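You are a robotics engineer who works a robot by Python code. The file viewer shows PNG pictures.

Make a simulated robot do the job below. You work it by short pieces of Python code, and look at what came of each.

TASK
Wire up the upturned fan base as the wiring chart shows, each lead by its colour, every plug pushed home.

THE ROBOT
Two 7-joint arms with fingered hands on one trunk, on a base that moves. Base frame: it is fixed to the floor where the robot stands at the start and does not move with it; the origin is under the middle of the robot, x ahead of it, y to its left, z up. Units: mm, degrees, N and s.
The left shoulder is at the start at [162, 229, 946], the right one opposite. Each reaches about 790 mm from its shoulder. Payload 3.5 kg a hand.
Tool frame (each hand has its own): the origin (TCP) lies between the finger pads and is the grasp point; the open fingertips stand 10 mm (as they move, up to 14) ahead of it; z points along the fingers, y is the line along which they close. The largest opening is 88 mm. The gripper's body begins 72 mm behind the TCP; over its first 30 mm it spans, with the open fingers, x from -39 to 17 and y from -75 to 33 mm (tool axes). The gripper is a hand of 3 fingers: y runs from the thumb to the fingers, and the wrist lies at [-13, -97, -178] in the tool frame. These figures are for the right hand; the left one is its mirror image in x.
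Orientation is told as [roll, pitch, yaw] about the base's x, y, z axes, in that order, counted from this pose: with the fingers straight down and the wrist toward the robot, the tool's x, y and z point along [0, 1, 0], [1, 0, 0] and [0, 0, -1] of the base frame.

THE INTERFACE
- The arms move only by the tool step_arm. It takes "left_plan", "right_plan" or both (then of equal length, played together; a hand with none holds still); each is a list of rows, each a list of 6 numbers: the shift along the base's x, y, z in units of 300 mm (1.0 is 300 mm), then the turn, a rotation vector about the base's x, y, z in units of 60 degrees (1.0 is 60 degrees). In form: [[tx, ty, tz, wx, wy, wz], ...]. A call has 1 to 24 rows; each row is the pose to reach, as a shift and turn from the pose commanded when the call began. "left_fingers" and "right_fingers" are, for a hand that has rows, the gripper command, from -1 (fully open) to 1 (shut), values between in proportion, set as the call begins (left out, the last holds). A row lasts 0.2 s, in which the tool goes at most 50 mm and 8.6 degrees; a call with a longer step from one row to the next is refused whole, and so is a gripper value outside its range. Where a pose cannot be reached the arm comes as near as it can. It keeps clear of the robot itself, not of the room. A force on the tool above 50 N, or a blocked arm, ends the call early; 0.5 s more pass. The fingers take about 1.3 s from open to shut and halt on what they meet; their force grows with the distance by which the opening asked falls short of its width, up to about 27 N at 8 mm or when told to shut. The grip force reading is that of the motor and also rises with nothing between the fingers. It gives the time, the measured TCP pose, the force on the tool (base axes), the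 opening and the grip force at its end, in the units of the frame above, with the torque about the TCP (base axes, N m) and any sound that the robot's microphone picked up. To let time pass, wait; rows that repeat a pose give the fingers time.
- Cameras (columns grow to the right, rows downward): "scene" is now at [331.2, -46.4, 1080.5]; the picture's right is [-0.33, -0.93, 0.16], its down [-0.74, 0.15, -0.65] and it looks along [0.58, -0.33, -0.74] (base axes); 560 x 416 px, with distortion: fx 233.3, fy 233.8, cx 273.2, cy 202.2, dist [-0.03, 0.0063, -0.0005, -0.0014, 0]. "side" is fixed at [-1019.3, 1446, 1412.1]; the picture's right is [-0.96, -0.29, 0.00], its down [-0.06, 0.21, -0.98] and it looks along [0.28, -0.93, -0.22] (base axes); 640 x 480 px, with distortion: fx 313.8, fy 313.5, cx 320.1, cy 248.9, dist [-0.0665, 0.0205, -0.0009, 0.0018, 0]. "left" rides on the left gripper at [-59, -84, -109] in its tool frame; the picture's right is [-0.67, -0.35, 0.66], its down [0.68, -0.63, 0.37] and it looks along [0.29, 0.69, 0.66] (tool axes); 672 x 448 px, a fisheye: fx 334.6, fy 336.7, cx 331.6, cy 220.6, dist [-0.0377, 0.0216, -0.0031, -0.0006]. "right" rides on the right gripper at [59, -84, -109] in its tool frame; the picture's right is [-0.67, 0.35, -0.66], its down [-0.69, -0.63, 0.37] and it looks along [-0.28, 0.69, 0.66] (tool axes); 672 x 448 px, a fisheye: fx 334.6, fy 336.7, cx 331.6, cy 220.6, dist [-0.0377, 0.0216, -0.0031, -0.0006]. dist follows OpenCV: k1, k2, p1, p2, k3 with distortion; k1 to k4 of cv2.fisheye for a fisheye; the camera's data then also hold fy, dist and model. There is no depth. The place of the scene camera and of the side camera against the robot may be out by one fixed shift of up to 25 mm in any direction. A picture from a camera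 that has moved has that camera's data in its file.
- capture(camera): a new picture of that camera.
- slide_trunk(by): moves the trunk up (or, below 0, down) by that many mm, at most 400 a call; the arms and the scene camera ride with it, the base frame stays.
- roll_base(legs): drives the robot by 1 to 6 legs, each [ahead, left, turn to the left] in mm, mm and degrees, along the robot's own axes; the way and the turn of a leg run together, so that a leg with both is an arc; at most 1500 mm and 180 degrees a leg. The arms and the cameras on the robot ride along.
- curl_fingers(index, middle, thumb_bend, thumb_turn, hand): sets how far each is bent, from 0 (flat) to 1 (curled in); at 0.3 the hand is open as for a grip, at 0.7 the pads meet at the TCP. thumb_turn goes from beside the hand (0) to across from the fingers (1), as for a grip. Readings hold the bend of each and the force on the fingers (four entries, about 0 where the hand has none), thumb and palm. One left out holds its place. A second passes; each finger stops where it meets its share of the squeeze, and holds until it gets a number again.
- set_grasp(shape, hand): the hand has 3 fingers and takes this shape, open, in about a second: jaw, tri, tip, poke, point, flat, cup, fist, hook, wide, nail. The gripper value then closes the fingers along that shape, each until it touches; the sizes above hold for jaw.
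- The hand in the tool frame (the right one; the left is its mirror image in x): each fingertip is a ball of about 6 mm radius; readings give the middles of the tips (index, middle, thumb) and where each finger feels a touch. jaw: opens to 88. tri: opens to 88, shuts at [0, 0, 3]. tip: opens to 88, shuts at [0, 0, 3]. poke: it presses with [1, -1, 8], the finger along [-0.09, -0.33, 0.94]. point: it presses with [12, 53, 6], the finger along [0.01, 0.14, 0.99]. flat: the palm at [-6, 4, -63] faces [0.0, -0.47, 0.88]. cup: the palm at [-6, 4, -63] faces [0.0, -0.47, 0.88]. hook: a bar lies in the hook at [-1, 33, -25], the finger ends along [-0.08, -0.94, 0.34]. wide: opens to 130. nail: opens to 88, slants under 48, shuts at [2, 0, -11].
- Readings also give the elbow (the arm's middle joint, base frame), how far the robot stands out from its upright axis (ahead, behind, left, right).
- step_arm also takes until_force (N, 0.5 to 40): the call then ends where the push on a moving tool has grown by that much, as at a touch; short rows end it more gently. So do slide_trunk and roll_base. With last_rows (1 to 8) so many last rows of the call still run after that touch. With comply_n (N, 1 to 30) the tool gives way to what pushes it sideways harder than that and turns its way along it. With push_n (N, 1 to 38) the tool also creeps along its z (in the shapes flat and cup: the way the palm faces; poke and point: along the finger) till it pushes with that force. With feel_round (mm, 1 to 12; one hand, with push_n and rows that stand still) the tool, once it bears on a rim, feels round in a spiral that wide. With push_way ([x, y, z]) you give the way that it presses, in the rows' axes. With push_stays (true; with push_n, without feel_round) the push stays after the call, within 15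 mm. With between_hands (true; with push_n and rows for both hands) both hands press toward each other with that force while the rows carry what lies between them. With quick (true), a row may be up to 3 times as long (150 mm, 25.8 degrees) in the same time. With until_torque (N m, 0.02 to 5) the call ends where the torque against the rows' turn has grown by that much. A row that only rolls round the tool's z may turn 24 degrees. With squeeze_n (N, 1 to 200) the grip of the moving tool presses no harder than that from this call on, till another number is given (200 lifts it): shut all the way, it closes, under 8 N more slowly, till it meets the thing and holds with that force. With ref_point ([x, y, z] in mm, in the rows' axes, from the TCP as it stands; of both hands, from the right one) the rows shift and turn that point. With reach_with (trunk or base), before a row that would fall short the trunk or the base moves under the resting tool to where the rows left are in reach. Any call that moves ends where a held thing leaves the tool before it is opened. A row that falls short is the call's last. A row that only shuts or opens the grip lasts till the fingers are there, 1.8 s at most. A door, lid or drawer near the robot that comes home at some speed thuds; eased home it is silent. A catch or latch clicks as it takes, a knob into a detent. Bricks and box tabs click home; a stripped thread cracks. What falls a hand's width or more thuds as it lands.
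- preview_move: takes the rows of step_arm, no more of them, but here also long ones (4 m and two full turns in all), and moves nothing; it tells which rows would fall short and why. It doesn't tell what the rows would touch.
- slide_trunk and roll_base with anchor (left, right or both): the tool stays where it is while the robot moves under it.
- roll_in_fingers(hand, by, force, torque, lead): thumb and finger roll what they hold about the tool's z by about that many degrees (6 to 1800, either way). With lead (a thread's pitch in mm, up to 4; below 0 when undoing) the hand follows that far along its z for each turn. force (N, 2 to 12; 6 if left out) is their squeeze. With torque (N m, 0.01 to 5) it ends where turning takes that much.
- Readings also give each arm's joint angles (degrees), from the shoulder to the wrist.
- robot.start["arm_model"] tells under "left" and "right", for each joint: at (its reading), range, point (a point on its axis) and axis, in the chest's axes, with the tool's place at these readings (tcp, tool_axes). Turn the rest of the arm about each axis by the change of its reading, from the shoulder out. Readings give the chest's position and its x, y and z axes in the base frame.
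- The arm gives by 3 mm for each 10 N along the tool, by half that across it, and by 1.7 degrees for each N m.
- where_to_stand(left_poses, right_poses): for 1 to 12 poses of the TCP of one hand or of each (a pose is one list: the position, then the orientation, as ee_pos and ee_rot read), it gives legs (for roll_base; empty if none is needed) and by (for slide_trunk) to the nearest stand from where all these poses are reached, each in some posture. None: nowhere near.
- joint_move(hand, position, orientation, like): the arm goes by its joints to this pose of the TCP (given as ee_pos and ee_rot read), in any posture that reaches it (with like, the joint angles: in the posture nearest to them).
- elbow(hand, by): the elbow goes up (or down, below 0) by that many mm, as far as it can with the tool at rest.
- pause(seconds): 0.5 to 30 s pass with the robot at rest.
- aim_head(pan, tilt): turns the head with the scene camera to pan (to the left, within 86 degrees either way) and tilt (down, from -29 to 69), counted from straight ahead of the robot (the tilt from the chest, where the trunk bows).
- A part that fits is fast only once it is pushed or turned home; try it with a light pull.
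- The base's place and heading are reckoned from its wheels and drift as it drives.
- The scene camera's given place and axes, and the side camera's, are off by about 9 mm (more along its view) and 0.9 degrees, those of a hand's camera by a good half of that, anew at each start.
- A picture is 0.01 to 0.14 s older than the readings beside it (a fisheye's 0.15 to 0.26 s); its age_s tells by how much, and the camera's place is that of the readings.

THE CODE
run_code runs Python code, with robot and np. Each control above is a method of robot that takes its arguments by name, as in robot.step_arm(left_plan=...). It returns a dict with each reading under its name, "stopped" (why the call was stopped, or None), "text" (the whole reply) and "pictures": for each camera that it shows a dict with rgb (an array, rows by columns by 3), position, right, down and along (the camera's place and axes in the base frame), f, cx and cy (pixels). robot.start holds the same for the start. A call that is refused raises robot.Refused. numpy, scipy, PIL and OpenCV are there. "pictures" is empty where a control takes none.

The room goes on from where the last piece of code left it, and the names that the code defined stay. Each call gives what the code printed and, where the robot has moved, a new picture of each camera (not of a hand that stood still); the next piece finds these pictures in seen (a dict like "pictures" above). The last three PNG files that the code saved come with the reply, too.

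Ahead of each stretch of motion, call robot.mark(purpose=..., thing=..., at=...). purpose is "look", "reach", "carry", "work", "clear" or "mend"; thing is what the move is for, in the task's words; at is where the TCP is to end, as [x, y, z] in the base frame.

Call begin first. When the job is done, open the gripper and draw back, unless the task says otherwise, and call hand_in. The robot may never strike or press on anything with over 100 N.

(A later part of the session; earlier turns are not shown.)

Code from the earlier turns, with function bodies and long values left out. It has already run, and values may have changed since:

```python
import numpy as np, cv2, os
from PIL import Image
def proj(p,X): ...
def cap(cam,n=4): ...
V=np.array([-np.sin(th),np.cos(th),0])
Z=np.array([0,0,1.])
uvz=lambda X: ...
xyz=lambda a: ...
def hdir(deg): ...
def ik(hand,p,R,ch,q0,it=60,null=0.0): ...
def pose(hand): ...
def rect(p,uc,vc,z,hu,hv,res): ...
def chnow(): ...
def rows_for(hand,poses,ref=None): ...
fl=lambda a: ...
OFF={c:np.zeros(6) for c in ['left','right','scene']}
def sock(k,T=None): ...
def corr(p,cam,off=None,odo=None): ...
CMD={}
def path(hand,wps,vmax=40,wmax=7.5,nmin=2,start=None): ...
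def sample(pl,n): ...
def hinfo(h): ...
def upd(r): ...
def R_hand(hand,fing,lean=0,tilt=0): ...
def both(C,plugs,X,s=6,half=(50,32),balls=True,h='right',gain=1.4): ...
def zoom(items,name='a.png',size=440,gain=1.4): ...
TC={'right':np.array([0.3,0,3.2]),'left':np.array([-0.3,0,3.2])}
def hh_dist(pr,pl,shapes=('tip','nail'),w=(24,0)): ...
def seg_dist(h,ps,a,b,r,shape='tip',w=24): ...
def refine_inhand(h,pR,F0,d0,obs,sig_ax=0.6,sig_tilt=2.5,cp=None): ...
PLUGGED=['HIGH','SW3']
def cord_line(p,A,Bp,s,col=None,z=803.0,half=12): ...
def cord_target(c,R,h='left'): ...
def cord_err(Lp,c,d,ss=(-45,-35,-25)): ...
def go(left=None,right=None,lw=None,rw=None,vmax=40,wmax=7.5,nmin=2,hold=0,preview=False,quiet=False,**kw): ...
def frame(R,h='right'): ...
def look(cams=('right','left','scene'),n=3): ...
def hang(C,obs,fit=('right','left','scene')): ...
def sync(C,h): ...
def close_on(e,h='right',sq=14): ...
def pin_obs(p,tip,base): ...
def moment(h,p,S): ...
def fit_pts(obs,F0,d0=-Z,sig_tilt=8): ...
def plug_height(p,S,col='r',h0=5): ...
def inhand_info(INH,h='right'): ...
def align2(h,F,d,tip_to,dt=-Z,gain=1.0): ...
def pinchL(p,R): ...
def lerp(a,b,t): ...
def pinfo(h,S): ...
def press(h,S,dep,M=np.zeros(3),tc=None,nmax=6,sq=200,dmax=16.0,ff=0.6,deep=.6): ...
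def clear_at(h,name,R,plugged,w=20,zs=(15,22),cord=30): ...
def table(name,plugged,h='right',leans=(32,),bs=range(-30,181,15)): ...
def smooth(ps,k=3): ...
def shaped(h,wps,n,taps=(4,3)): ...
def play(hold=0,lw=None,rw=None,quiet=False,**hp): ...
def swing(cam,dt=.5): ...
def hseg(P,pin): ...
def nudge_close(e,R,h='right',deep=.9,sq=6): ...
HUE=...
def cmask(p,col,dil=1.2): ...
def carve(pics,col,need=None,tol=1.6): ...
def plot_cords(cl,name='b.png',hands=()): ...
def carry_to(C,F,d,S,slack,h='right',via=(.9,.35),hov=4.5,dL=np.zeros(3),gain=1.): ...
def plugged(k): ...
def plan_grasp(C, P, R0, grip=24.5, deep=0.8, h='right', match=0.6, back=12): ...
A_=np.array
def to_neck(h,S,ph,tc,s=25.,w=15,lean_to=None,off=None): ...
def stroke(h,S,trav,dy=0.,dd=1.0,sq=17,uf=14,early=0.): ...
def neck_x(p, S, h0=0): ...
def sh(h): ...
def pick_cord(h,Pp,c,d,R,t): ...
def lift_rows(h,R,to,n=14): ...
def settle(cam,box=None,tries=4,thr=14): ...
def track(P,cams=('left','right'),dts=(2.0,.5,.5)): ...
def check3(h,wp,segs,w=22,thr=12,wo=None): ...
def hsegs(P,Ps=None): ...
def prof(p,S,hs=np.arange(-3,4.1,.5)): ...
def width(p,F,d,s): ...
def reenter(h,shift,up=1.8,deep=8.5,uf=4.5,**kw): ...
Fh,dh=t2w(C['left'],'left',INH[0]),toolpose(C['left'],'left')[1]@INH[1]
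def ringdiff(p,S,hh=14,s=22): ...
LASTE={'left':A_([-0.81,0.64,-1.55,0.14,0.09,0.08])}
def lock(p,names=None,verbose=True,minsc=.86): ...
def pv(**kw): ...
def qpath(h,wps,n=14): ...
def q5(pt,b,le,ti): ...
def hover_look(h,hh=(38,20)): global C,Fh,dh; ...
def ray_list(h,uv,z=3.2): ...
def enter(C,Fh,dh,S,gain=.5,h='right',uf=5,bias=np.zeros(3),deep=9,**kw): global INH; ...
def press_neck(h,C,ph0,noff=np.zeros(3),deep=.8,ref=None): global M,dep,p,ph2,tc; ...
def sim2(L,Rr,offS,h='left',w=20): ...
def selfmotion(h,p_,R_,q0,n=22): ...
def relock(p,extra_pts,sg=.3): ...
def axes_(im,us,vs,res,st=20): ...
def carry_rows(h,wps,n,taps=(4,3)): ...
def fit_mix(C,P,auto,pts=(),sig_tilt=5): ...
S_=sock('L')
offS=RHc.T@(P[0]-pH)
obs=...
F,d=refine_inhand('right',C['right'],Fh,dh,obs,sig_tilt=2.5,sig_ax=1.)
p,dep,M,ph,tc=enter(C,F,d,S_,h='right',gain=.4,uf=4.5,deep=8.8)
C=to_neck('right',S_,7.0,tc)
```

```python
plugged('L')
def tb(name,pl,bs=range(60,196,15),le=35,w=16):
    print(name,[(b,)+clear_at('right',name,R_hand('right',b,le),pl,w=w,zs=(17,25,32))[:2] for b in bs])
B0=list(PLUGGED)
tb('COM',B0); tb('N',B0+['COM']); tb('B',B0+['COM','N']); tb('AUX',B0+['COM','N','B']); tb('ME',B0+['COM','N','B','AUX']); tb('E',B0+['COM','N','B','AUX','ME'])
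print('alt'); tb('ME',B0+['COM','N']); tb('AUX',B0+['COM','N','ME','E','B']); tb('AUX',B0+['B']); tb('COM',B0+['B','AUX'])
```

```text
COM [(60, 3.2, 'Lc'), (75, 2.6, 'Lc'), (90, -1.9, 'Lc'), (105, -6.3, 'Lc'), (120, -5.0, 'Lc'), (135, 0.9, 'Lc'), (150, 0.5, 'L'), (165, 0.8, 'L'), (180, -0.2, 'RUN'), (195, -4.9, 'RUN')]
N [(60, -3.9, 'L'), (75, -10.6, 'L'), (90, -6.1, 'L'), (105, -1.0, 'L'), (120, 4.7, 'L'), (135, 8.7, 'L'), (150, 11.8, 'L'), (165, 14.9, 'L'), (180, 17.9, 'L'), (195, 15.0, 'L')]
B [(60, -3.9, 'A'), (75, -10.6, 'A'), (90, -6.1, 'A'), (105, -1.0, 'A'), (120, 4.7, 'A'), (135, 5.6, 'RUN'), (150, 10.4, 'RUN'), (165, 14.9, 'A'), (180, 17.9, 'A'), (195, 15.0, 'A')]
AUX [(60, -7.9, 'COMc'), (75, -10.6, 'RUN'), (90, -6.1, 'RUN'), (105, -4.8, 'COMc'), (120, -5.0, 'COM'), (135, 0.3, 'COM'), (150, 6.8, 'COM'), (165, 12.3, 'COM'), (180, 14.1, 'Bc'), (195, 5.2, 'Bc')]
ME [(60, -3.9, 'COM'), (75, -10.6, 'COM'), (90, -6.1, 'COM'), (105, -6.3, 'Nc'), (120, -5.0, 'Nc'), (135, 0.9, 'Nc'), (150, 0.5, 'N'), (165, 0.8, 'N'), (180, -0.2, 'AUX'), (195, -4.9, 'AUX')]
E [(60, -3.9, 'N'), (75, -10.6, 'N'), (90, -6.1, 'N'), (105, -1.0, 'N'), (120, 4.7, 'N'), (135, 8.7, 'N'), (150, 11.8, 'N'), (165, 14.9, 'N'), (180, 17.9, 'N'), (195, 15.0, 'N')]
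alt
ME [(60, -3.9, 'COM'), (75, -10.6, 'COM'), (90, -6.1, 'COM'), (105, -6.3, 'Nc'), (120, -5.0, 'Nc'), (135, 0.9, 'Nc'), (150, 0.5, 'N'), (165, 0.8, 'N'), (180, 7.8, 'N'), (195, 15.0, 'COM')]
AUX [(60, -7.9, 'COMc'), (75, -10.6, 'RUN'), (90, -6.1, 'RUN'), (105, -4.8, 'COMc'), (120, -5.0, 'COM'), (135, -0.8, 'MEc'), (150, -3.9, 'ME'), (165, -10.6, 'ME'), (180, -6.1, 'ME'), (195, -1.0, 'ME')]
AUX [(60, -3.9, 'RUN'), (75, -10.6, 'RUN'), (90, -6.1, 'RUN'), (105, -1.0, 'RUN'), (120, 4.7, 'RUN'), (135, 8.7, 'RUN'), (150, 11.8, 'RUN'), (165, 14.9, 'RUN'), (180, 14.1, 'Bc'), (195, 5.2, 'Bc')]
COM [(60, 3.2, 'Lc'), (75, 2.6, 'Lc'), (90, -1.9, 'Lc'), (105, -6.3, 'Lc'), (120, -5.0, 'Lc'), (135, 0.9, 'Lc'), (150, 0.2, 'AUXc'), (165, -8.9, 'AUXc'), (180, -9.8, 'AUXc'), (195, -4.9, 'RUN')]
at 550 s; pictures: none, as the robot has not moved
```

```python
def clr(h,name,R,pl,cord=25):
    S=sock(name); m=(99,'','')
    for z,w in ((23,9),(23,13),(32,15)):
        tg=S+Z*z-R@TC[h]
        for k in pl:
            if np.linalg.norm(sock(k)-S)>90: continue
            for a,b,r_,pen in ((sock(k),sock(k)+Z*22,4.5,0),(sock(k)+Z*22,sock(k)+Z*28,3,0),(sock(k)+Z*30,sock(k)+Z*(30+cord),1.5,3)):
                dd,part=seg_dist(h,(tg,R),a,b,r_,'tip',w)
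                if dd+pen<m[0]: m=(float(round(dd+pen,1)),k+('c' if pen else ''),part)
    return m
for name,pl in (('COM',B0),('ME',B0+['COM','N','B','AUX'])):
  for le in (25,30,35):
    print(name,le,[(b,)+clr('right',name,R_hand('right',b,le),pl) for b in (60,75,120,135,145,155,165,175)])
  print(' left',[(b,)+clr('left',name,R_hand('left',b,33),pl) for b in (-15,-30,-45,-60,-75,-90,-120,-150,-170)])
```

```text
COM 25 [(60, 4.7, 'MIDc', 'md0'), (75, 10.4, 'LOWc', 'ix0'), (120, 10.8, 'Lc', 'palm'), (135, 6.7, 'Lc', 'ix0'), (145, 5.1, 'Lc', 'ix0'), (155, 4.9, 'Lc', 'ix0'), (165, 4.8, 'Lc', 'ix0'), (175, 3.6, 'RUNc', 'th0')]
COM 30 [(60, 6.8, 'MIDc', 'md0'), (75, 10.0, 'LOWc', 'ix0'), (120, 6.9, 'Lc', 'palm'), (135, 3.4, 'Lc', 'ix0'), (145, 3.8, 'Lc', 'ix0'), (155, 4.1, 'Lc', 'ix0'), (165, 4.9, 'Lc', 'ix0'), (175, 4.3, 'RUN', 'th2')]
COM 35 [(60, 5.7, 'Lc', 'th0'), (75, 9.5, 'LOW', 'ix0'), (120, 3.2, 'Lc', 'palm'), (135, 0.8, 'Lc', 'ix0'), (145, 3.0, 'Lc', 'ix0'), (155, 3.6, 'Lc', 'ix0'), (165, 5.2, 'Lc', 'ix0'), (175, 4.4, 'RUN', 'th2')]
 left [(-15, 1.1, 'RUN', 'ix1'), (-30, 0.1, 'Lc', 'th0'), (-45, -1.2, 'Lc', 'th0'), (-60, 3.8, 'Lc', 'th0'), (-75, 11.7, 'Lc', 'th0'), (-90, 10.1, 'Lc', 'palm'), (-120, 3.9, 'Lc', 'palm'), (-150, -0.9, 'MIDc', 'th0'), (-170, -9.2, 'MIDc', 'th0')]
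ME 25 [(60, -0.3, 'COM', 'ix1'), (75, -4.6, 'COM', 'ix1'), (120, 5.3, 'COM', 'ix1'), (135, 6.7, 'Nc', 'ix0'), (145, 5.1, 'Nc', 'ix0'), (155, 4.9, 'Nc', 'ix0'), (165, 4.8, 'Nc', 'ix0'), (175, 3.6, 'AUXc', 'th0')]
ME 30 [(60, -1.2, 'COM', 'ix1'), (75, -5.3, 'COM', 'ix1'), (120, 5.7, 'COM', 'ix1'), (135, 3.4, 'Nc', 'ix0'), (145, 3.8, 'Nc', 'ix0'), (155, 4.1, 'Nc', 'ix0'), (165, 4.9, 'Nc', 'ix0'), (175, 4.3, 'AUX', 'th2')]
ME 35 [(60, -2.2, 'COM', 'ix1'), (75, -6.0, 'COM', 'ix1'), (120, 3.2, 'Nc', 'palm'), (135, 0.8, 'Nc', 'ix0'), (145, 3.0, 'Nc', 'ix0'), (155, 3.6, 'Nc', 'ix0'), (165, 5.2, 'Nc', 'ix0'), (175, 4.4, 'AUX', 'th2')]
 left [(-15, 1.1, 'AUX', 'ix1'), (-30, 0.1, 'Nc', 'th0'), (-45, -1.2, 'Nc', 'th0'), (-60, 3.8, 'Nc', 'th0'), (-75, 5.5, 'COM', 'th2'), (-90, 3.4, 'COM', 'th2'), (-120, -6.2, 'COMc', 'th1'), (-150, -0.9, 'RUNc', 'th0'), (-170, -9.2, 'RUNc', 'th0')]
at 550 s; pictures: none, as the robot has not moved
```

```python
qA=A_([60,55,-40,125,120,-75,-50.])
for b in (150,163):
  for le in (33,):
    for pt in ([580,34,925],[575,25,968],[570,-30,1030],[580,8,925],[575,0,968],[570,-55,1030],[606,8,925],[652,8,925],[645,-50,1030]):
        q,e_,pts_=ik('right',xyz(pt),R_hand('right',b,le),chnow(),qA,it=80,null=.25); print(b,le,pt,q.round(),round(e_,1),uvz(pts_[3]).round())
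ps=cap('scene',5); ps=corr(ps,'scene',OFF['scene']+LASTE['scene'])
im,us,vs=rect(ps,660,310,803,220,200,.6); Image.fromarray(axes_(np.ascontiguousarray(im),us,vs,.6)).save('a.png')
```

```text
150 33 [580, 34, 925] [ 60.  52. -39. 107. 141. -94. -74.] 0.0 [ 448. -307. 1009.]
150 33 [575, 25, 968] [ 64.  55. -37. 109. 146. -96. -70.] 0.0 [ 451. -315. 1033.]
150 33 [570, -30, 1030] [  66.   64.  -30.  108.  161. -105.  -67.] 0.0 [ 432. -346. 1071.]
150 33 [580, 8, 925] [ 58.  55. -37. 107. 144. -96. -76.] 0.0 [ 436. -324. 1012.]
150 33 [575, 0, 968] [ 62.  59. -35. 109. 149. -98. -72.] 0.0 [ 438. -331. 1036.]
150 33 [570, -55, 1030] [  62.   66.  -26.  107.  164. -109.  -67.] 0.3 [ 419. -357. 1068.]
150 33 [606, 8, 925] [ 61.  53. -38. 100. 145. -99. -78.] 0.0 [ 448. -311. 1013.]
150 33 [652, 8, 925] [  65.   48.  -38.   87.  147. -105.  -80.] 0.0 [ 469. -283. 1016.]
150 33 [645, -50, 1030] [  71.   56.  -30.   87.  164. -121.  -67.] 2.0 [ 464. -310. 1065.]
163 33 [580, 34, 925] [  65.   49.  -42.   99.  151. -105.  -81.] 0.0 [ 465. -289. 1017.]
163 33 [575, 25, 968] [  68.   52.  -40.  101.  157. -108.  -77.] 0.0 [ 467. -298. 1041.]
163 33 [570, -30, 1030] [  72.   63.  -38.  101.  164. -115.  -74.] 67.6 [ 448. -333. 1087.]
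163 33 [580, 8, 925] [  63.   53.  -41.  100.  154. -107.  -83.] 0.0 [ 454. -307. 1021.]
163 33 [575, 0, 968] [  67.   56.  -39.  102.  160. -110.  -78.] 0.0 [ 456. -314. 1044.]
163 33 [570, -55, 1030] [  73.   69.  -41.  101.  164. -116.  -79.] 102.6 [ 433. -350. 1104.]
163 33 [606, 8, 925] [  66.   50.  -42.   93.  155. -111.  -84.] 0.0 [ 466. -292. 1023.]
163 33 [652, 8, 925] [  71.   45.  -42.   78.  157. -119.  -86.] 0.0 [ 486. -262. 1029.]
163 33 [645, -50, 1030] [  82.   59.  -47.   79.  164. -128.  -80.] 130.3 [ 475. -303. 1111.]
at 550 s; pictures: a.png
```

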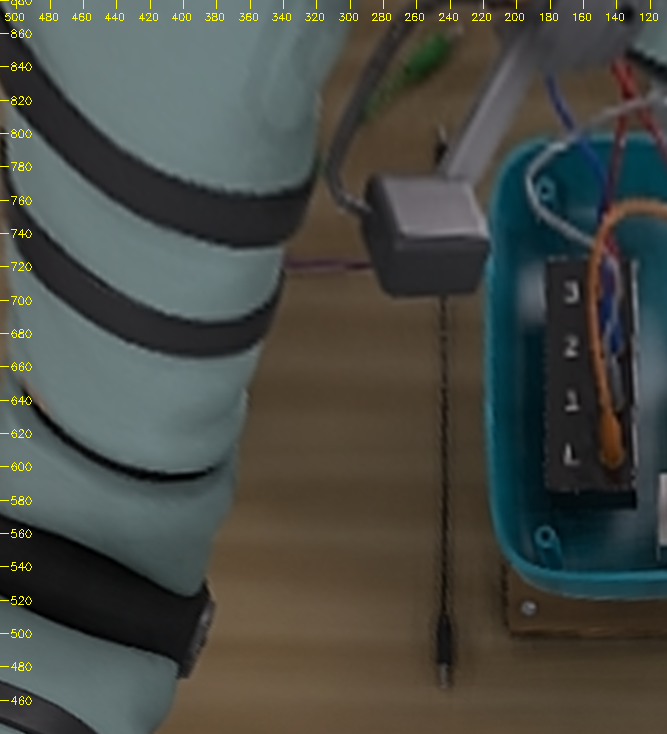

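```python
p0,R0=pose('right'); CMD['right']=(p0,R0); hl,y=frame(R0,'right'); pH,RHc=CMD['left']
RW=R_hand('right',146,34); wait=xyz([548,-40,1022])
wr=[(p0+Z*9+hl*8,R0),(p0+Z*32+hl*22-y*10,R_hand('right',125,35)),(wait,RW)]
Rr=[(p0,R0)]*2+sample(path('right',wr),9)
L=[(pH,RHc)]*3+sample(path('left',[(xyz([584,86,999]),RHc)]),6)
sim2(L+[L[-1]]*2,Rr,offS*0+Z*500,'right')
t_=robot.preview_move(right_plan=rows_for('right',Rr,CMD['right']))['text'][:60]; print(t_); assert 'every row' in t_
robot.mark(purpose='clear',thing='brown lead',at=fl(wait))
r=play(left=L,right=Rr,rw=20,squeeze_n=6)
assert not r['stopped']
pH,RHc=CMD['left']
r=play(left=[(pH,RHc)]*2+sample(path('left',[(pH+Z*55,RHc),(pH+Z*74+V*12,RHc)]),6),lw=20)
C=look()
```

```text
[532.  34. 927.] [591. -87. 515.] hh 48.3 short (np.float64(339.8), 'th2') [('L', 2.7, 'ix2')]
[532.  34. 927.] [591. -87. 515.] hh 48.3 short (np.float64(339.8), 'th2') [('L', 2.7, 'ix2')]
[529.  32. 932.] [591. -87. 515.] hh 52.8 short (np.float64(344.4), 'th2') [('L', 4.1, 'ix2')]
[523.  22. 947.] [591. -84. 515.] hh 58.5 short (np.float64(356.3), 'th2') []
[522.  12. 961.] [592. -77. 516.] hh 63.2 short (np.float64(365.4), 'th2') []
[525.   2. 973.] [593. -69. 517.] hh 67.3 short (np.float64(373.1), 'th2') []
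[531.  -8. 985.] [594. -61. 517.] hh 71.0 short (np.float64(380.4), 'th2') []
[536. -18. 996.] [596. -54. 518.] hh 77.3 short (np.float64(388.6), 'th2') []
[ 541.  -27. 1007.] [596. -51. 518.] hh 82.2 short (np.float64(398.3), 'th2') []
[ 546.  -37. 1018.] [596. -51. 518.] hh 85.9 short (np.float64(408.6), 'th2') []
[ 548.  -40. 1022.] [596. -51. 518.] hh 87.7 short (np.float64(412.2), 'th2') []
every row is in reach
right fingertips at the last pose, as 
left 11 max step 8 mm 0.0 deg
right 11 max step 19 mm 3.7 deg
left uvz [582.4  85.8 999. ] rot [0.0, -15.8, -108.3] F [-3.1 -3.4 -4.7] w 0.0 gf 6.4 q [  59.   20.  -18.  113.  108. -108.   21.] el [473. 399. 935.]
right uvz [ 549.1  -39.4 1015.8] rot [-33.7, 0.0, 123.0] F [-0.3 -0.  -0.3] w 19.7 gf 0.0 q [ 61.  72. -29. 117. 157. -93. -71.] el [ 403. -371. 1080.]
left 8 max step 17 mm 0.0 deg
left uvz [ 583.    99.1 1074.1] rot [0.0, -15.9, -108.2] F [-0.3  0.4  0.2] w 20.6 gf 0.2 q [  70.   26.  -17.  111.  118. -110.   28.] el [502. 408. 999.]
lock right 6 rms 0.03 [ 1.28 -1.55  1.24  0.09  0.05 -0.02]
lock left 5 rms 0.13 [ 1.5   1.34 -1.27 -0.1   0.06  0.07]
lock scene 4 rms 0.10 [ 0.73  0.57 -0.27 -0.04  0.05 -0.  ]
at 559 s; pictures: scene, right, left, side
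```

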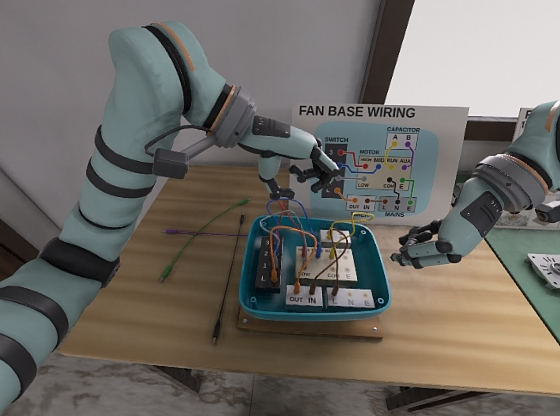

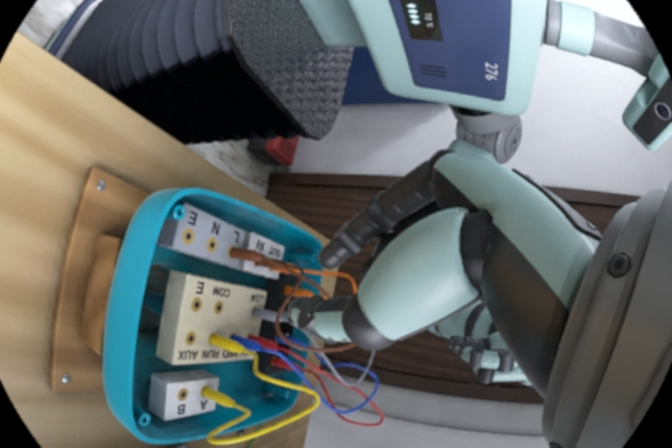

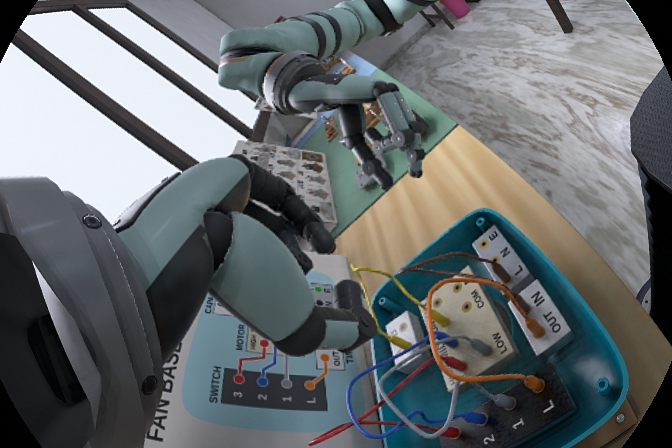

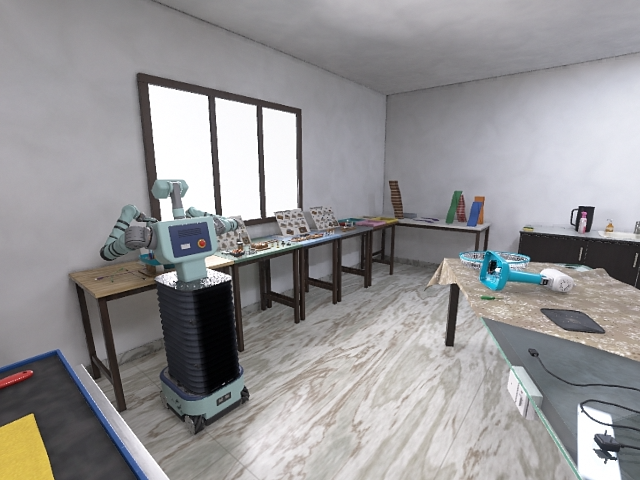

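```python
C=look(n=6)
for k in ('L','IN','OUT'): print(k); prof(C['right'],sock(k),np.arange(-1.5,3.6,.5))
zoom([(C['right'],sock('L')+Z*14,30,[(sock('L'),-Z)]),(C['left'],sock('L')+Z*14,22,[(sock('L'),-Z)]),(C['scene'],sock('L')+Z*14,16,[(sock('L'),-Z)])],size=500)
pics=[C[k] for k in ('left','right','scene')]
print(HUE); HUE['brown']=(14,12,.3)
cl={col:carve(pics,col) for col in ('brown','orange','yellow','blue')}
plot_cords(cl,hands=[('right',(sock('COM')+Z*25,R_hand('right',161,34)),'tip',15)])
```

```text
lock right 6 rms 0.03 [ 1.28 -1.55  1.26  0.09  0.05 -0.02]
lock left 5 rms 0.12 [ 1.51  1.34 -1.25 -0.1   0.06  0.07]
lock scene 4 rms 0.09 [ 0.73  0.57 -0.3  -0.04  0.05 -0.  ]
L
[(-1.5, (138, 133, 123)), (-1.0, (136, 127, 112)), (-0.5, (129, 116, 97)), (0.0, (120, 104, 81)), (0.5, (111, 92, 66)), (1.0, (101, 79, 53)), (1.5, (93, 69, 43)), (2.0, (88, 62, 38)), (2.5, (86, 57, 35)), (3.0, (86, 56, 36)), (3.5, (87, 56, 37))]
IN
[(-1.5, (121, 90, 78)), (-1.0, (120, 89, 75)), (-0.5, (118, 87, 72)), (0.0, (117, 85, 70)), (0.5, (115, 83, 67)), (1.0, (114, 81, 65)), (1.5, (113, 80, 64)), (2.0, (112, 78, 63)), (2.5, (111, 77, 62)), (3.0, (110, 76, 62)), (3.5, (110, 76, 62))]
OUT
[(-1.5, (93, 62, 47)), (-1.0, (93, 62, 46)), (-0.5, (94, 62, 46)), (0.0, (95, 62, 45)), (0.5, (96, 63, 45)), (1.0, (97, 63, 45)), (1.5, (98, 64, 46)), (2.0, (99, 64, 46)), (2.5, (100, 65, 46)), (3.0, (101, 65, 46)), (3.5, (102, 66, 47))]
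box (215, 224) scale 8.33 at x 0
box (478, 250) scale 11.36 at x 500
box (319, 273) scale 15.62 at x 1000
{'yellow': (54, 11, 0.5), 'red': (355, 12, 0.42), 'blue': (224, 12, 0.45), 'green': (122, 22, 0.35), 'purple': (280, 18, 0.35), 'orange': (24, 8, 0.62), 'brown': (16, 10, 0.45)}
at 559 s; pictures: a.png, b.png
```

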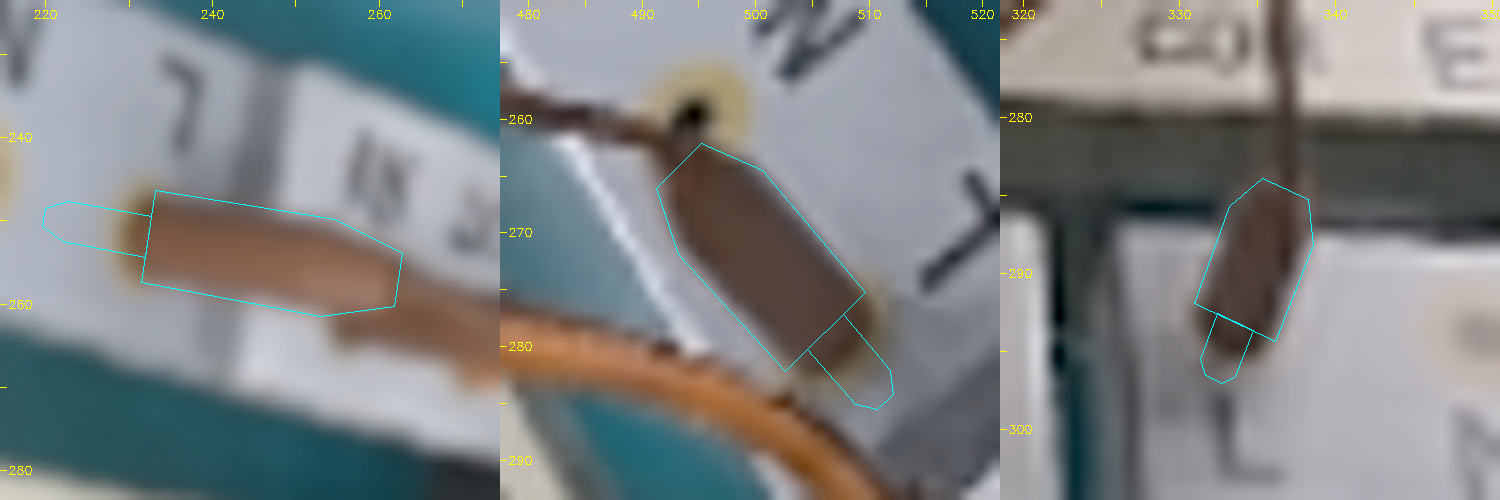

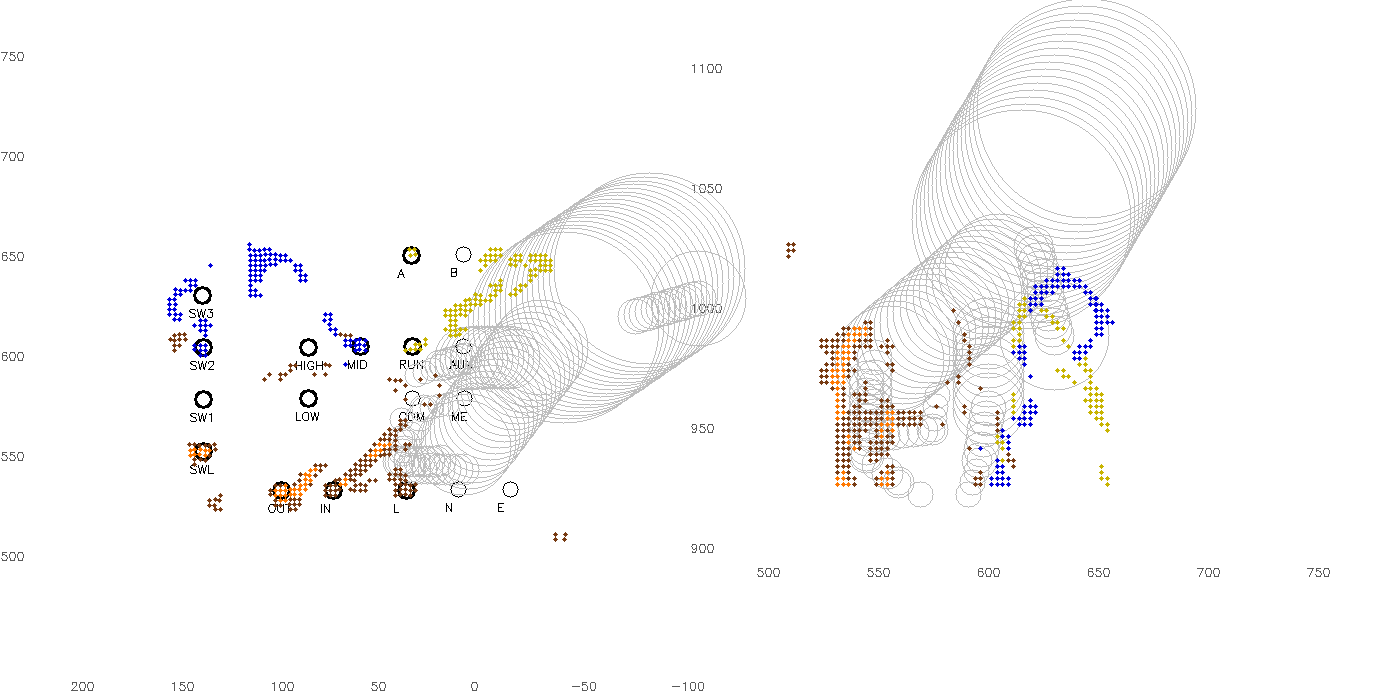

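```python
zoom([(C['right'],xyz([565,45,965]),75,[]),(C['left'],xyz([565,45,965]),70,[]),(C['scene'],xyz([565,45,965]),45,[])],size=560,gain=1.6)
```

```text
box (222, 230) scale 3.73 at x 0
box (380, 205) scale 4.0 at x 560
box (287, 211) scale 6.22 at x 1120
at 559 s; pictures: a.png
```

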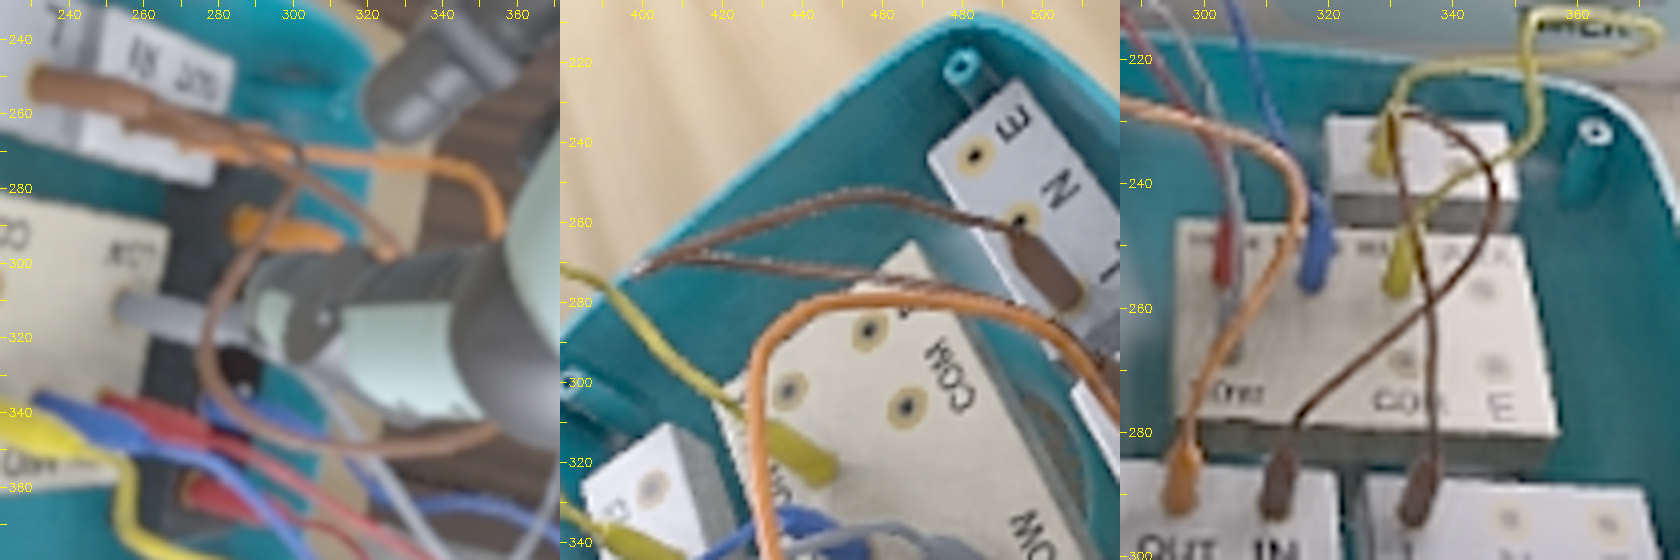

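```python
ps=C['scene']
pts=[cord_line(ps,xyz([510,243.5,803]),xyz([760,245,803]),s,half=10)[0] for s in (20,60,100,140,180)]; print([uvz(x_).round(1) for x_ in pts])
c=xyz([608,uvz(pts[2])[1],803]); dC=pts[3]-pts[1]; dC/=np.linalg.norm(dC)
RP=R_hand('left',np.degrees(np.arctan2(uvz(dC)[1],uvz(dC)[0]))-90,0,0); hov=cord_target(c,RP)+Z*24
wl=[(xyz([592,200,1072]),R_hand('left',-84,0,10)),(xyz([604,250,990]),R_hand('left',-86,0,4)),(hov+Z*45+V*3,RP),(hov,RP)]
t_=pv(left=wl+[(hov-Z*28,RP)]); print(t_); assert 'every row' in t_
robot.mark(purpose='reach',thing='black lead',at=fl(hov))
r=go(left=wl,lw=15,vmax=32,hold=3)
pl=corr(cap('left',4),'left'); t=cord_err(pl,c,dC,(-45,-35,-25,-15)); print(t)
```

```text
[array([530. , 244.4, 803. ]), array([570., 244., 803.]), array([610. , 244.2, 803. ]), array([650. , 244.1, 803. ]), array([690. , 244.9, 803. ])]
every row is in reach
left uvz [607.8 243.5 822.7] rot [-0.2, -0.3, -112.9] F [ 0.3 -0.2 -1. ] w 14.5 gf 0.0 q [  38.   26.  -11.  103.  110. -123.   -6.] el [389. 454. 876.]
[np.float64(-1.0), np.float64(-0.7), np.float64(-0.6), np.float64(-0.5)]
at 563 s; pictures: scene, left, side
```

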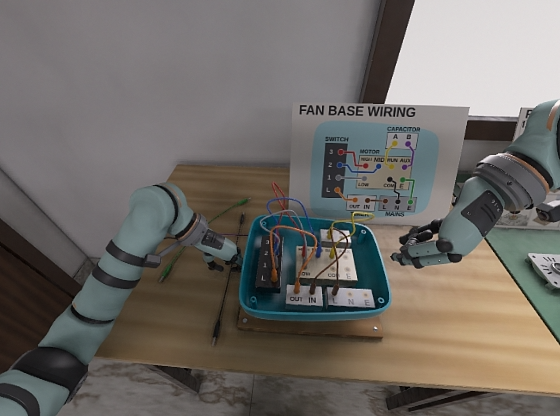

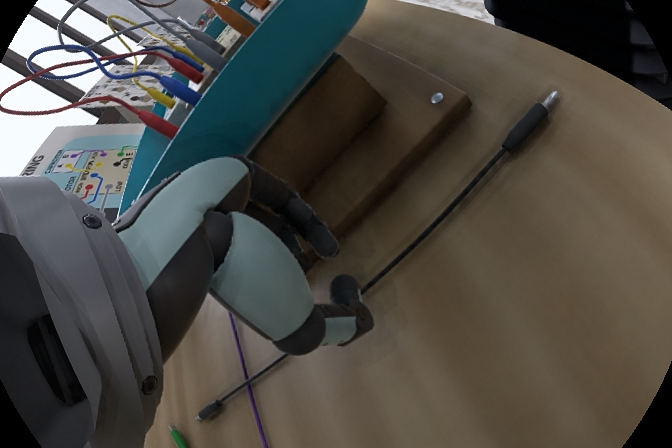

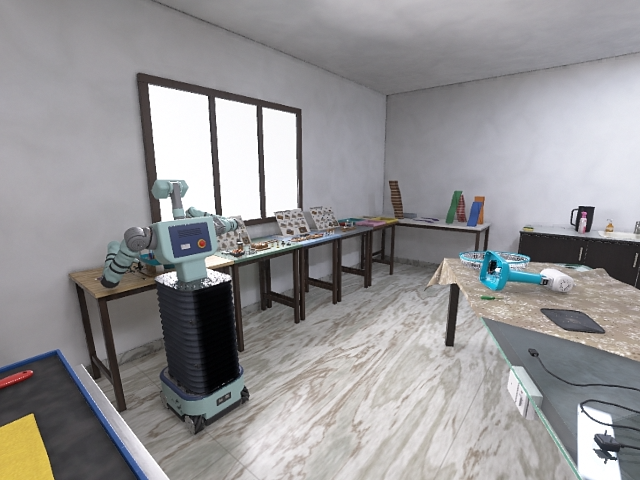

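```python
robot.mark(purpose='reach',thing='black lead',at=fl(cord_target(c,RP)))
ok=pick_cord('left',pl,c,dC,RP,-.4)
pl2=corr(cap('left',3),'left'); zoom([(pl2,c,60,[])],size=600,gain=2)
```

```text
lat [ 0. -1.  0.]
STOPPED: stopped in row 9 (left hand): the force on the tool changed by as much as was asked; the commanded pose now lies on the row's line, as far along as the tool got
left uvz [608.8 243.6 795.7] rot [-0.3, -0.3, -113.0] F [ 0.2 -0.   1.8] w 14.6 gf 0.1 q [  36.   24.  -11.  101.  106. -121.  -11.] el [377. 445. 864.]
{'grip_width': 0.5, 'grip_force': 0.2, 'finger forces': [1.4, 0.1, 0.0, 0.0, 0.7, 0.2], 'fingertips': [[-3.6, 4.4, -10.9], [6.0, -2.5, -39.8], [-1.6, -7.6, -11.3]], 'touch': [[-5.1, 4.6, -6.3], None, [-1.4, -5.0, -6.1]]}
[608.01880861 242.66235468 795.3       ]
box (277, 213) scale 5.0 at x 0
at 566 s; pictures: scene, left, side, a.png
```

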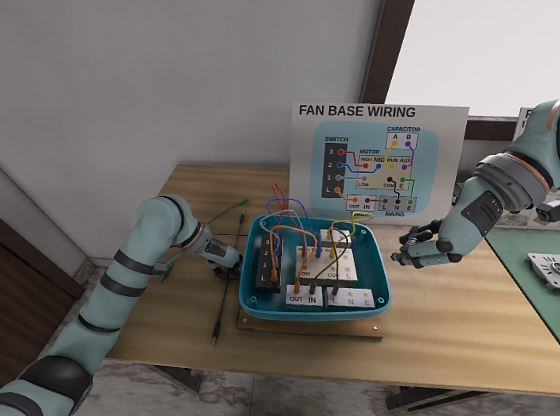

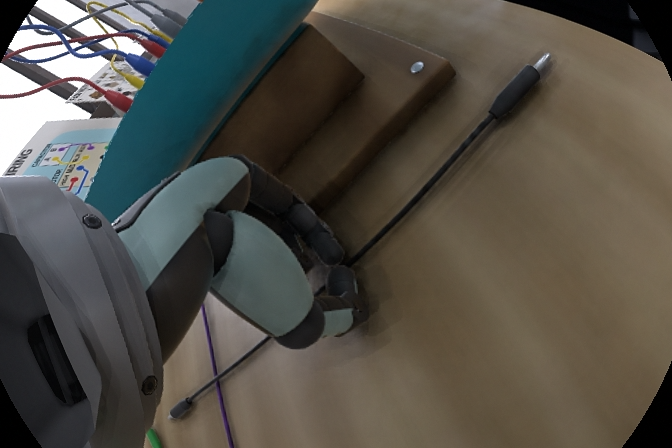

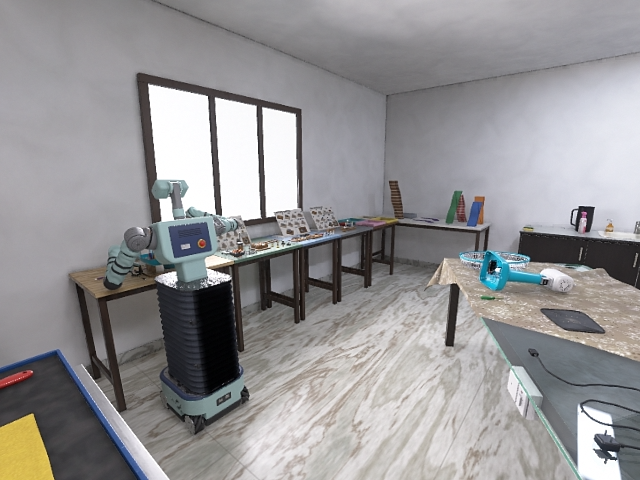

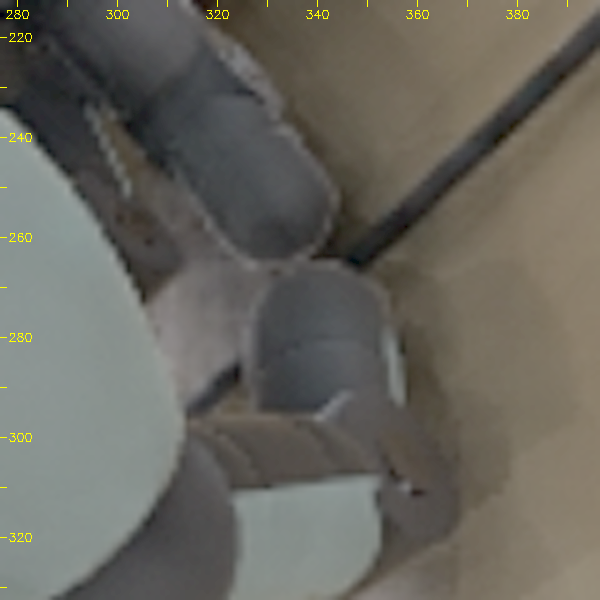

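```python
RH=R_hand('left',-100,0,14); Fl=xyz([565,-12,952]); pHw=Fl+Z*172-hdir(-100+87)*28; print(uvz(pHw))
upd(robot.pause(seconds=.5)); hinfo('left')
robot.mark(purpose='carry',thing='black lead',at=fl(pHw))
rows=lift_rows('left',RP,[(xyz([630,250,890]),RP),(xyz([668,256,965]),R_hand('left',-88,0,3)),(xyz([680,258,1005]),R_hand('left',-86,0,6))],11)
r=play(left=rows); hinfo('left')
```

```text
[ 537.71763819   -5.70137048 1124.        ]
{'grip_width': 0.0, 'grip_force': 4.9, 'finger forces': [0.8, 0.0, 0.0, 0.0, 3.3, 0.0], 'fingertips': [[-4.3, 3.6, -9.4], [6.0, -2.5, -39.8], [-2.0, -6.1, -9.8]], 'touch': [[-7.0, -0.1, -3.9], None, [0.4, -1.7, -4.1]]}
left 14 max step 21 mm 1.8 deg
left uvz [ 679.4  257.3 1002.5] rot [-0.1, -5.7, -109.1] F [0.6 0.2 0.2] w 0.0 gf 5.3 q [  64.   38.  -11.   90.  131. -124.    6.] el [478. 480. 997.]
{'grip_width': 0.0, 'grip_force': 5.3, 'finger forces': [0.0, 0.1, 0.0, 0.0, 0.1, 0.0], 'fingertips': [[-2.7, 4.3, -10.2], [7.4, -2.3, -48.1], [-2.1, -6.4, -11.1]], 'touch': None}
at 570 s; pictures: scene, left, side
```

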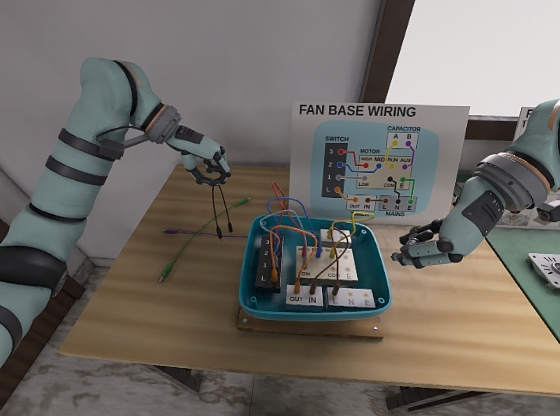

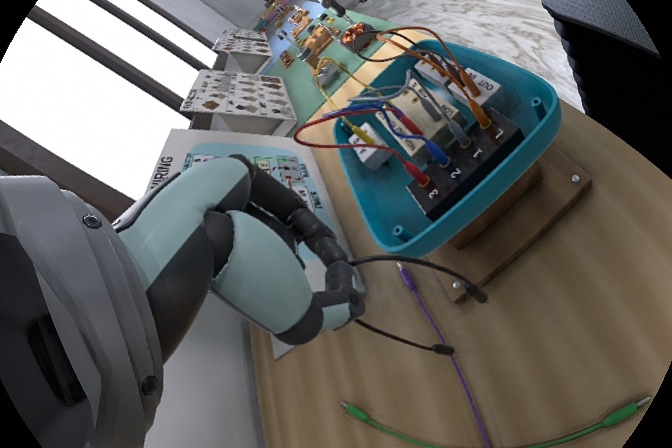

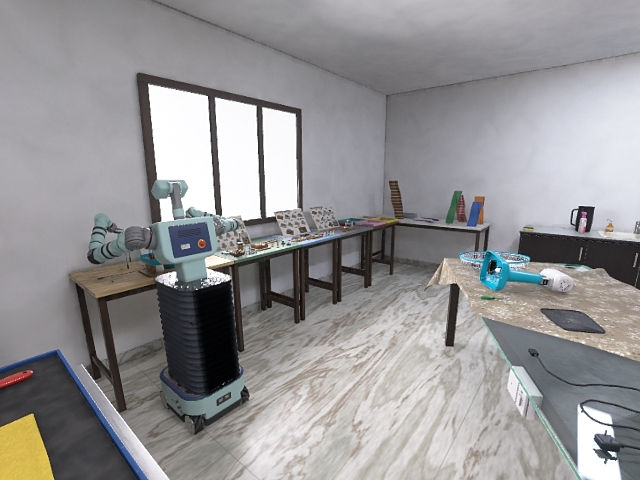

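```python
wps=[(xyz([640,266,1080]),R_hand('left',-82,0,10)),(xyz([540,250,1126]),R_hand('left',-84,3,14)),(xyz([476,168,1128]),R_hand('left',-98,2,14)),(xyz([470,70,1126]),RH),(xyz([488,6,1124]),RH),(pHw,RH)]
rows,ok=carry_rows('left',wps,19); assert ok
RW=R_hand('right',147,34); wait=xyz([556,-56,1020])
Rr=sample(path('right',[(wait,RW)]),6)
print(pv(right=[(wait,RW)]))
print(min((float(hh_dist((wait,RW),b,('tip','nail'),(20,0))[0]),i) for i,b in enumerate(rows)))
lp=[uvz(p_+hdir(np.degrees(np.arctan2(uvz(R_[:,1])[1],uvz(R_[:,1])[0]))+87)*28) for p_,R_ in rows]; print([tuple(int(v) for v in x_) for x_ in lp[8:]])
print(min(seg_dist('right',(wait,RW),xyz(x_)-Z*186,xyz(x_),4.5,'tip',20) for x_ in lp))
r=play(left=rows,right=Rr)
upd(robot.pause(seconds=5.))
C=look(); Fs=pHw-Z*110+hdir(-100-97)*35
zoom([(C['right'],Fl+Z*15,60,[(Fl,-Z)]),(C['left'],Fl+Z*15,50,[(Fl,-Z)]),(C['scene'],Fl+Z*15,40,[(Fl,-Z),(Fs,-Z)])])
```

```text
every row is in reach
every row is in reach
(53.1, 23)
[(593, 249, 1112), (570, 237, 1119), (550, 219, 1124), (532, 197, 1126), (518, 171, 1127), (508, 144, 1127), (503, 116, 1126), (501, 87, 1126), (504, 60, 1125), (512, 34, 1125), (525, 14, 1124), (539, 0, 1124), (552, -7, 1124), (560, -10, 1124), (564, -11, 1124), (565, -11, 1124)]
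(np.float64(28.8), 'ix2')
left 24 max step 28 mm 3.1 deg
right 24 max step 4 mm 0.2 deg
left uvz [ 537.6   -6.1 1121.7] rot [0.2, -13.6, -123.1] F [-0.   0.3  0.7] w 0.0 gf 5.4 q [  88.   16.  -26.   97.  122. -105.   24.] el [ 531.  326. 1071.]
right uvz [ 557.4  -54.8 1013. ] rot [-33.8, -0.2, 124.0] F [ 0.8 -0.   1. ] w 19.7 gf 0.1 q [ 60.  73. -29. 114. 160. -97. -74.] el [ 401. -375. 1081.]
lock right 6 rms 0.04 [0.39 0.17 0.28 0.01 0.04 0.01]
lock left 5 rms 0.05 [ 0.89  0.1  -0.7  -0.05  0.03 -0.04]
lock scene 3 rms 0.08 [ 0.74  0.5  -0.45 -0.03  0.06 -0.  ]
box (216, 230) scale 3.67 at x 0
box (403, 322) scale 4.4 at x 440
box (329, 217) scale 5.5 at x 880
at 581 s; pictures: scene, right, left, side, a.png
```

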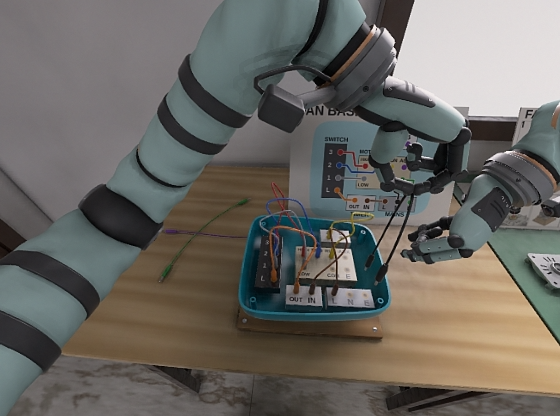

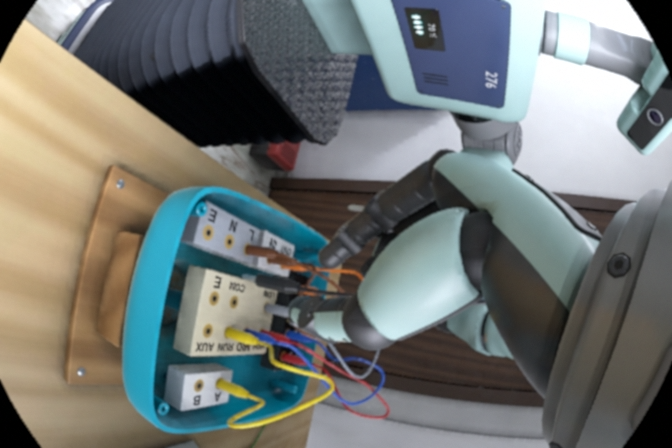

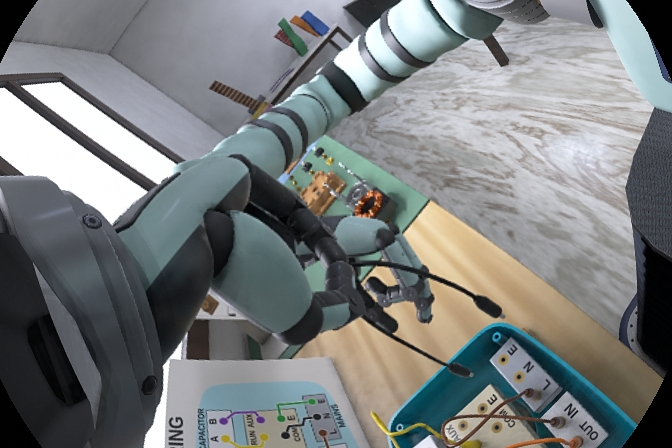

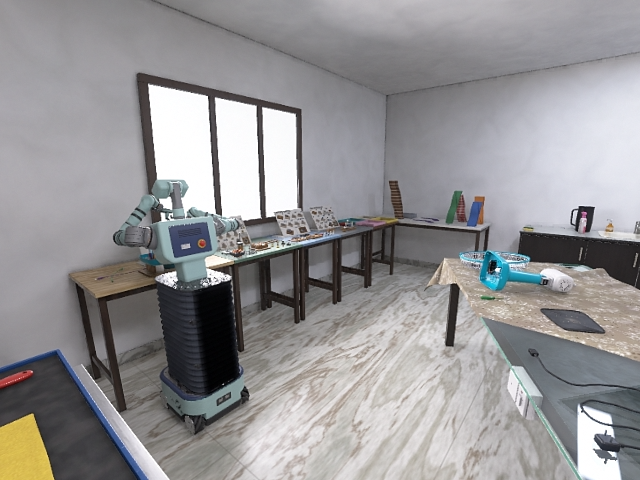

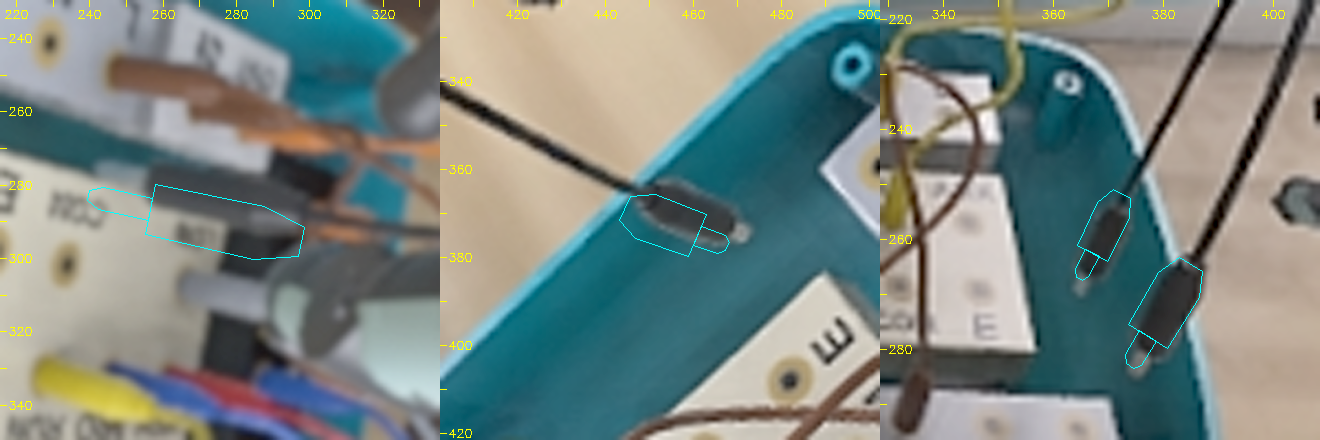

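```python
P=hang(C,{'right':(279,283),'left':(460,370),'scene':(369,259)},fit=('left','scene'))
Ps=hang(C,{'left':(488,306),'scene':(381,273)},fit=('left','scene'))
upd(robot.pause(seconds=.6)); C=look(); P=fit_mix(C,P,('left','scene'),[('right',-13.6,(242,276.3),1.),('right',30,(299.5,288),1.)])
RI=R_hand('right',160,34)
G,RG,wp=plan_grasp(C,P,RI,grip=17,deep=.0,h='right')
check3('right',wp,hsegs(P,Ps),w=20); print(pv(right=wp))
zoom([(C['right'],P[0]+Z*12,40,[P]),(C['left'],P[0]+Z*12,25,[P]),(C['scene'],P[0]+Z*12,22,[P])])
```

```text
F [559.5  -8.5 950.4] d [-0.041  0.103 -0.994] tilt 6.4
F [ 504.5    1.3 1010. ] d [-0.041 -0.057 -0.998] tilt 4.0
lock right 6 rms 0.04 [0.39 0.14 0.28 0.   0.04 0.01]
lock left 5 rms 0.05 [ 0.85  0.07 -0.73 -0.05  0.03 -0.04]
lock scene 3 rms 0.07 [ 0.75  0.5  -0.42 -0.03  0.05 -0.  ]
chi2 7.5 F [559.9  -9.  950.7] d [-0.012  0.058 -0.998]
in-hand lean 31.1 ytilt 0.7
hands 47.9 ('wrist', 'md0')
  hang 3.5 ('th2', 15) end 3.5
  short 11.3 ('ix0', 15) end 11.3
every row is in reach
box (234, 242) scale 5.5 at x 0
box (436, 346) scale 8.8 at x 440
box (345, 239) scale 10.0 at x 880
at 582 s; pictures: scene, side, a.png
```

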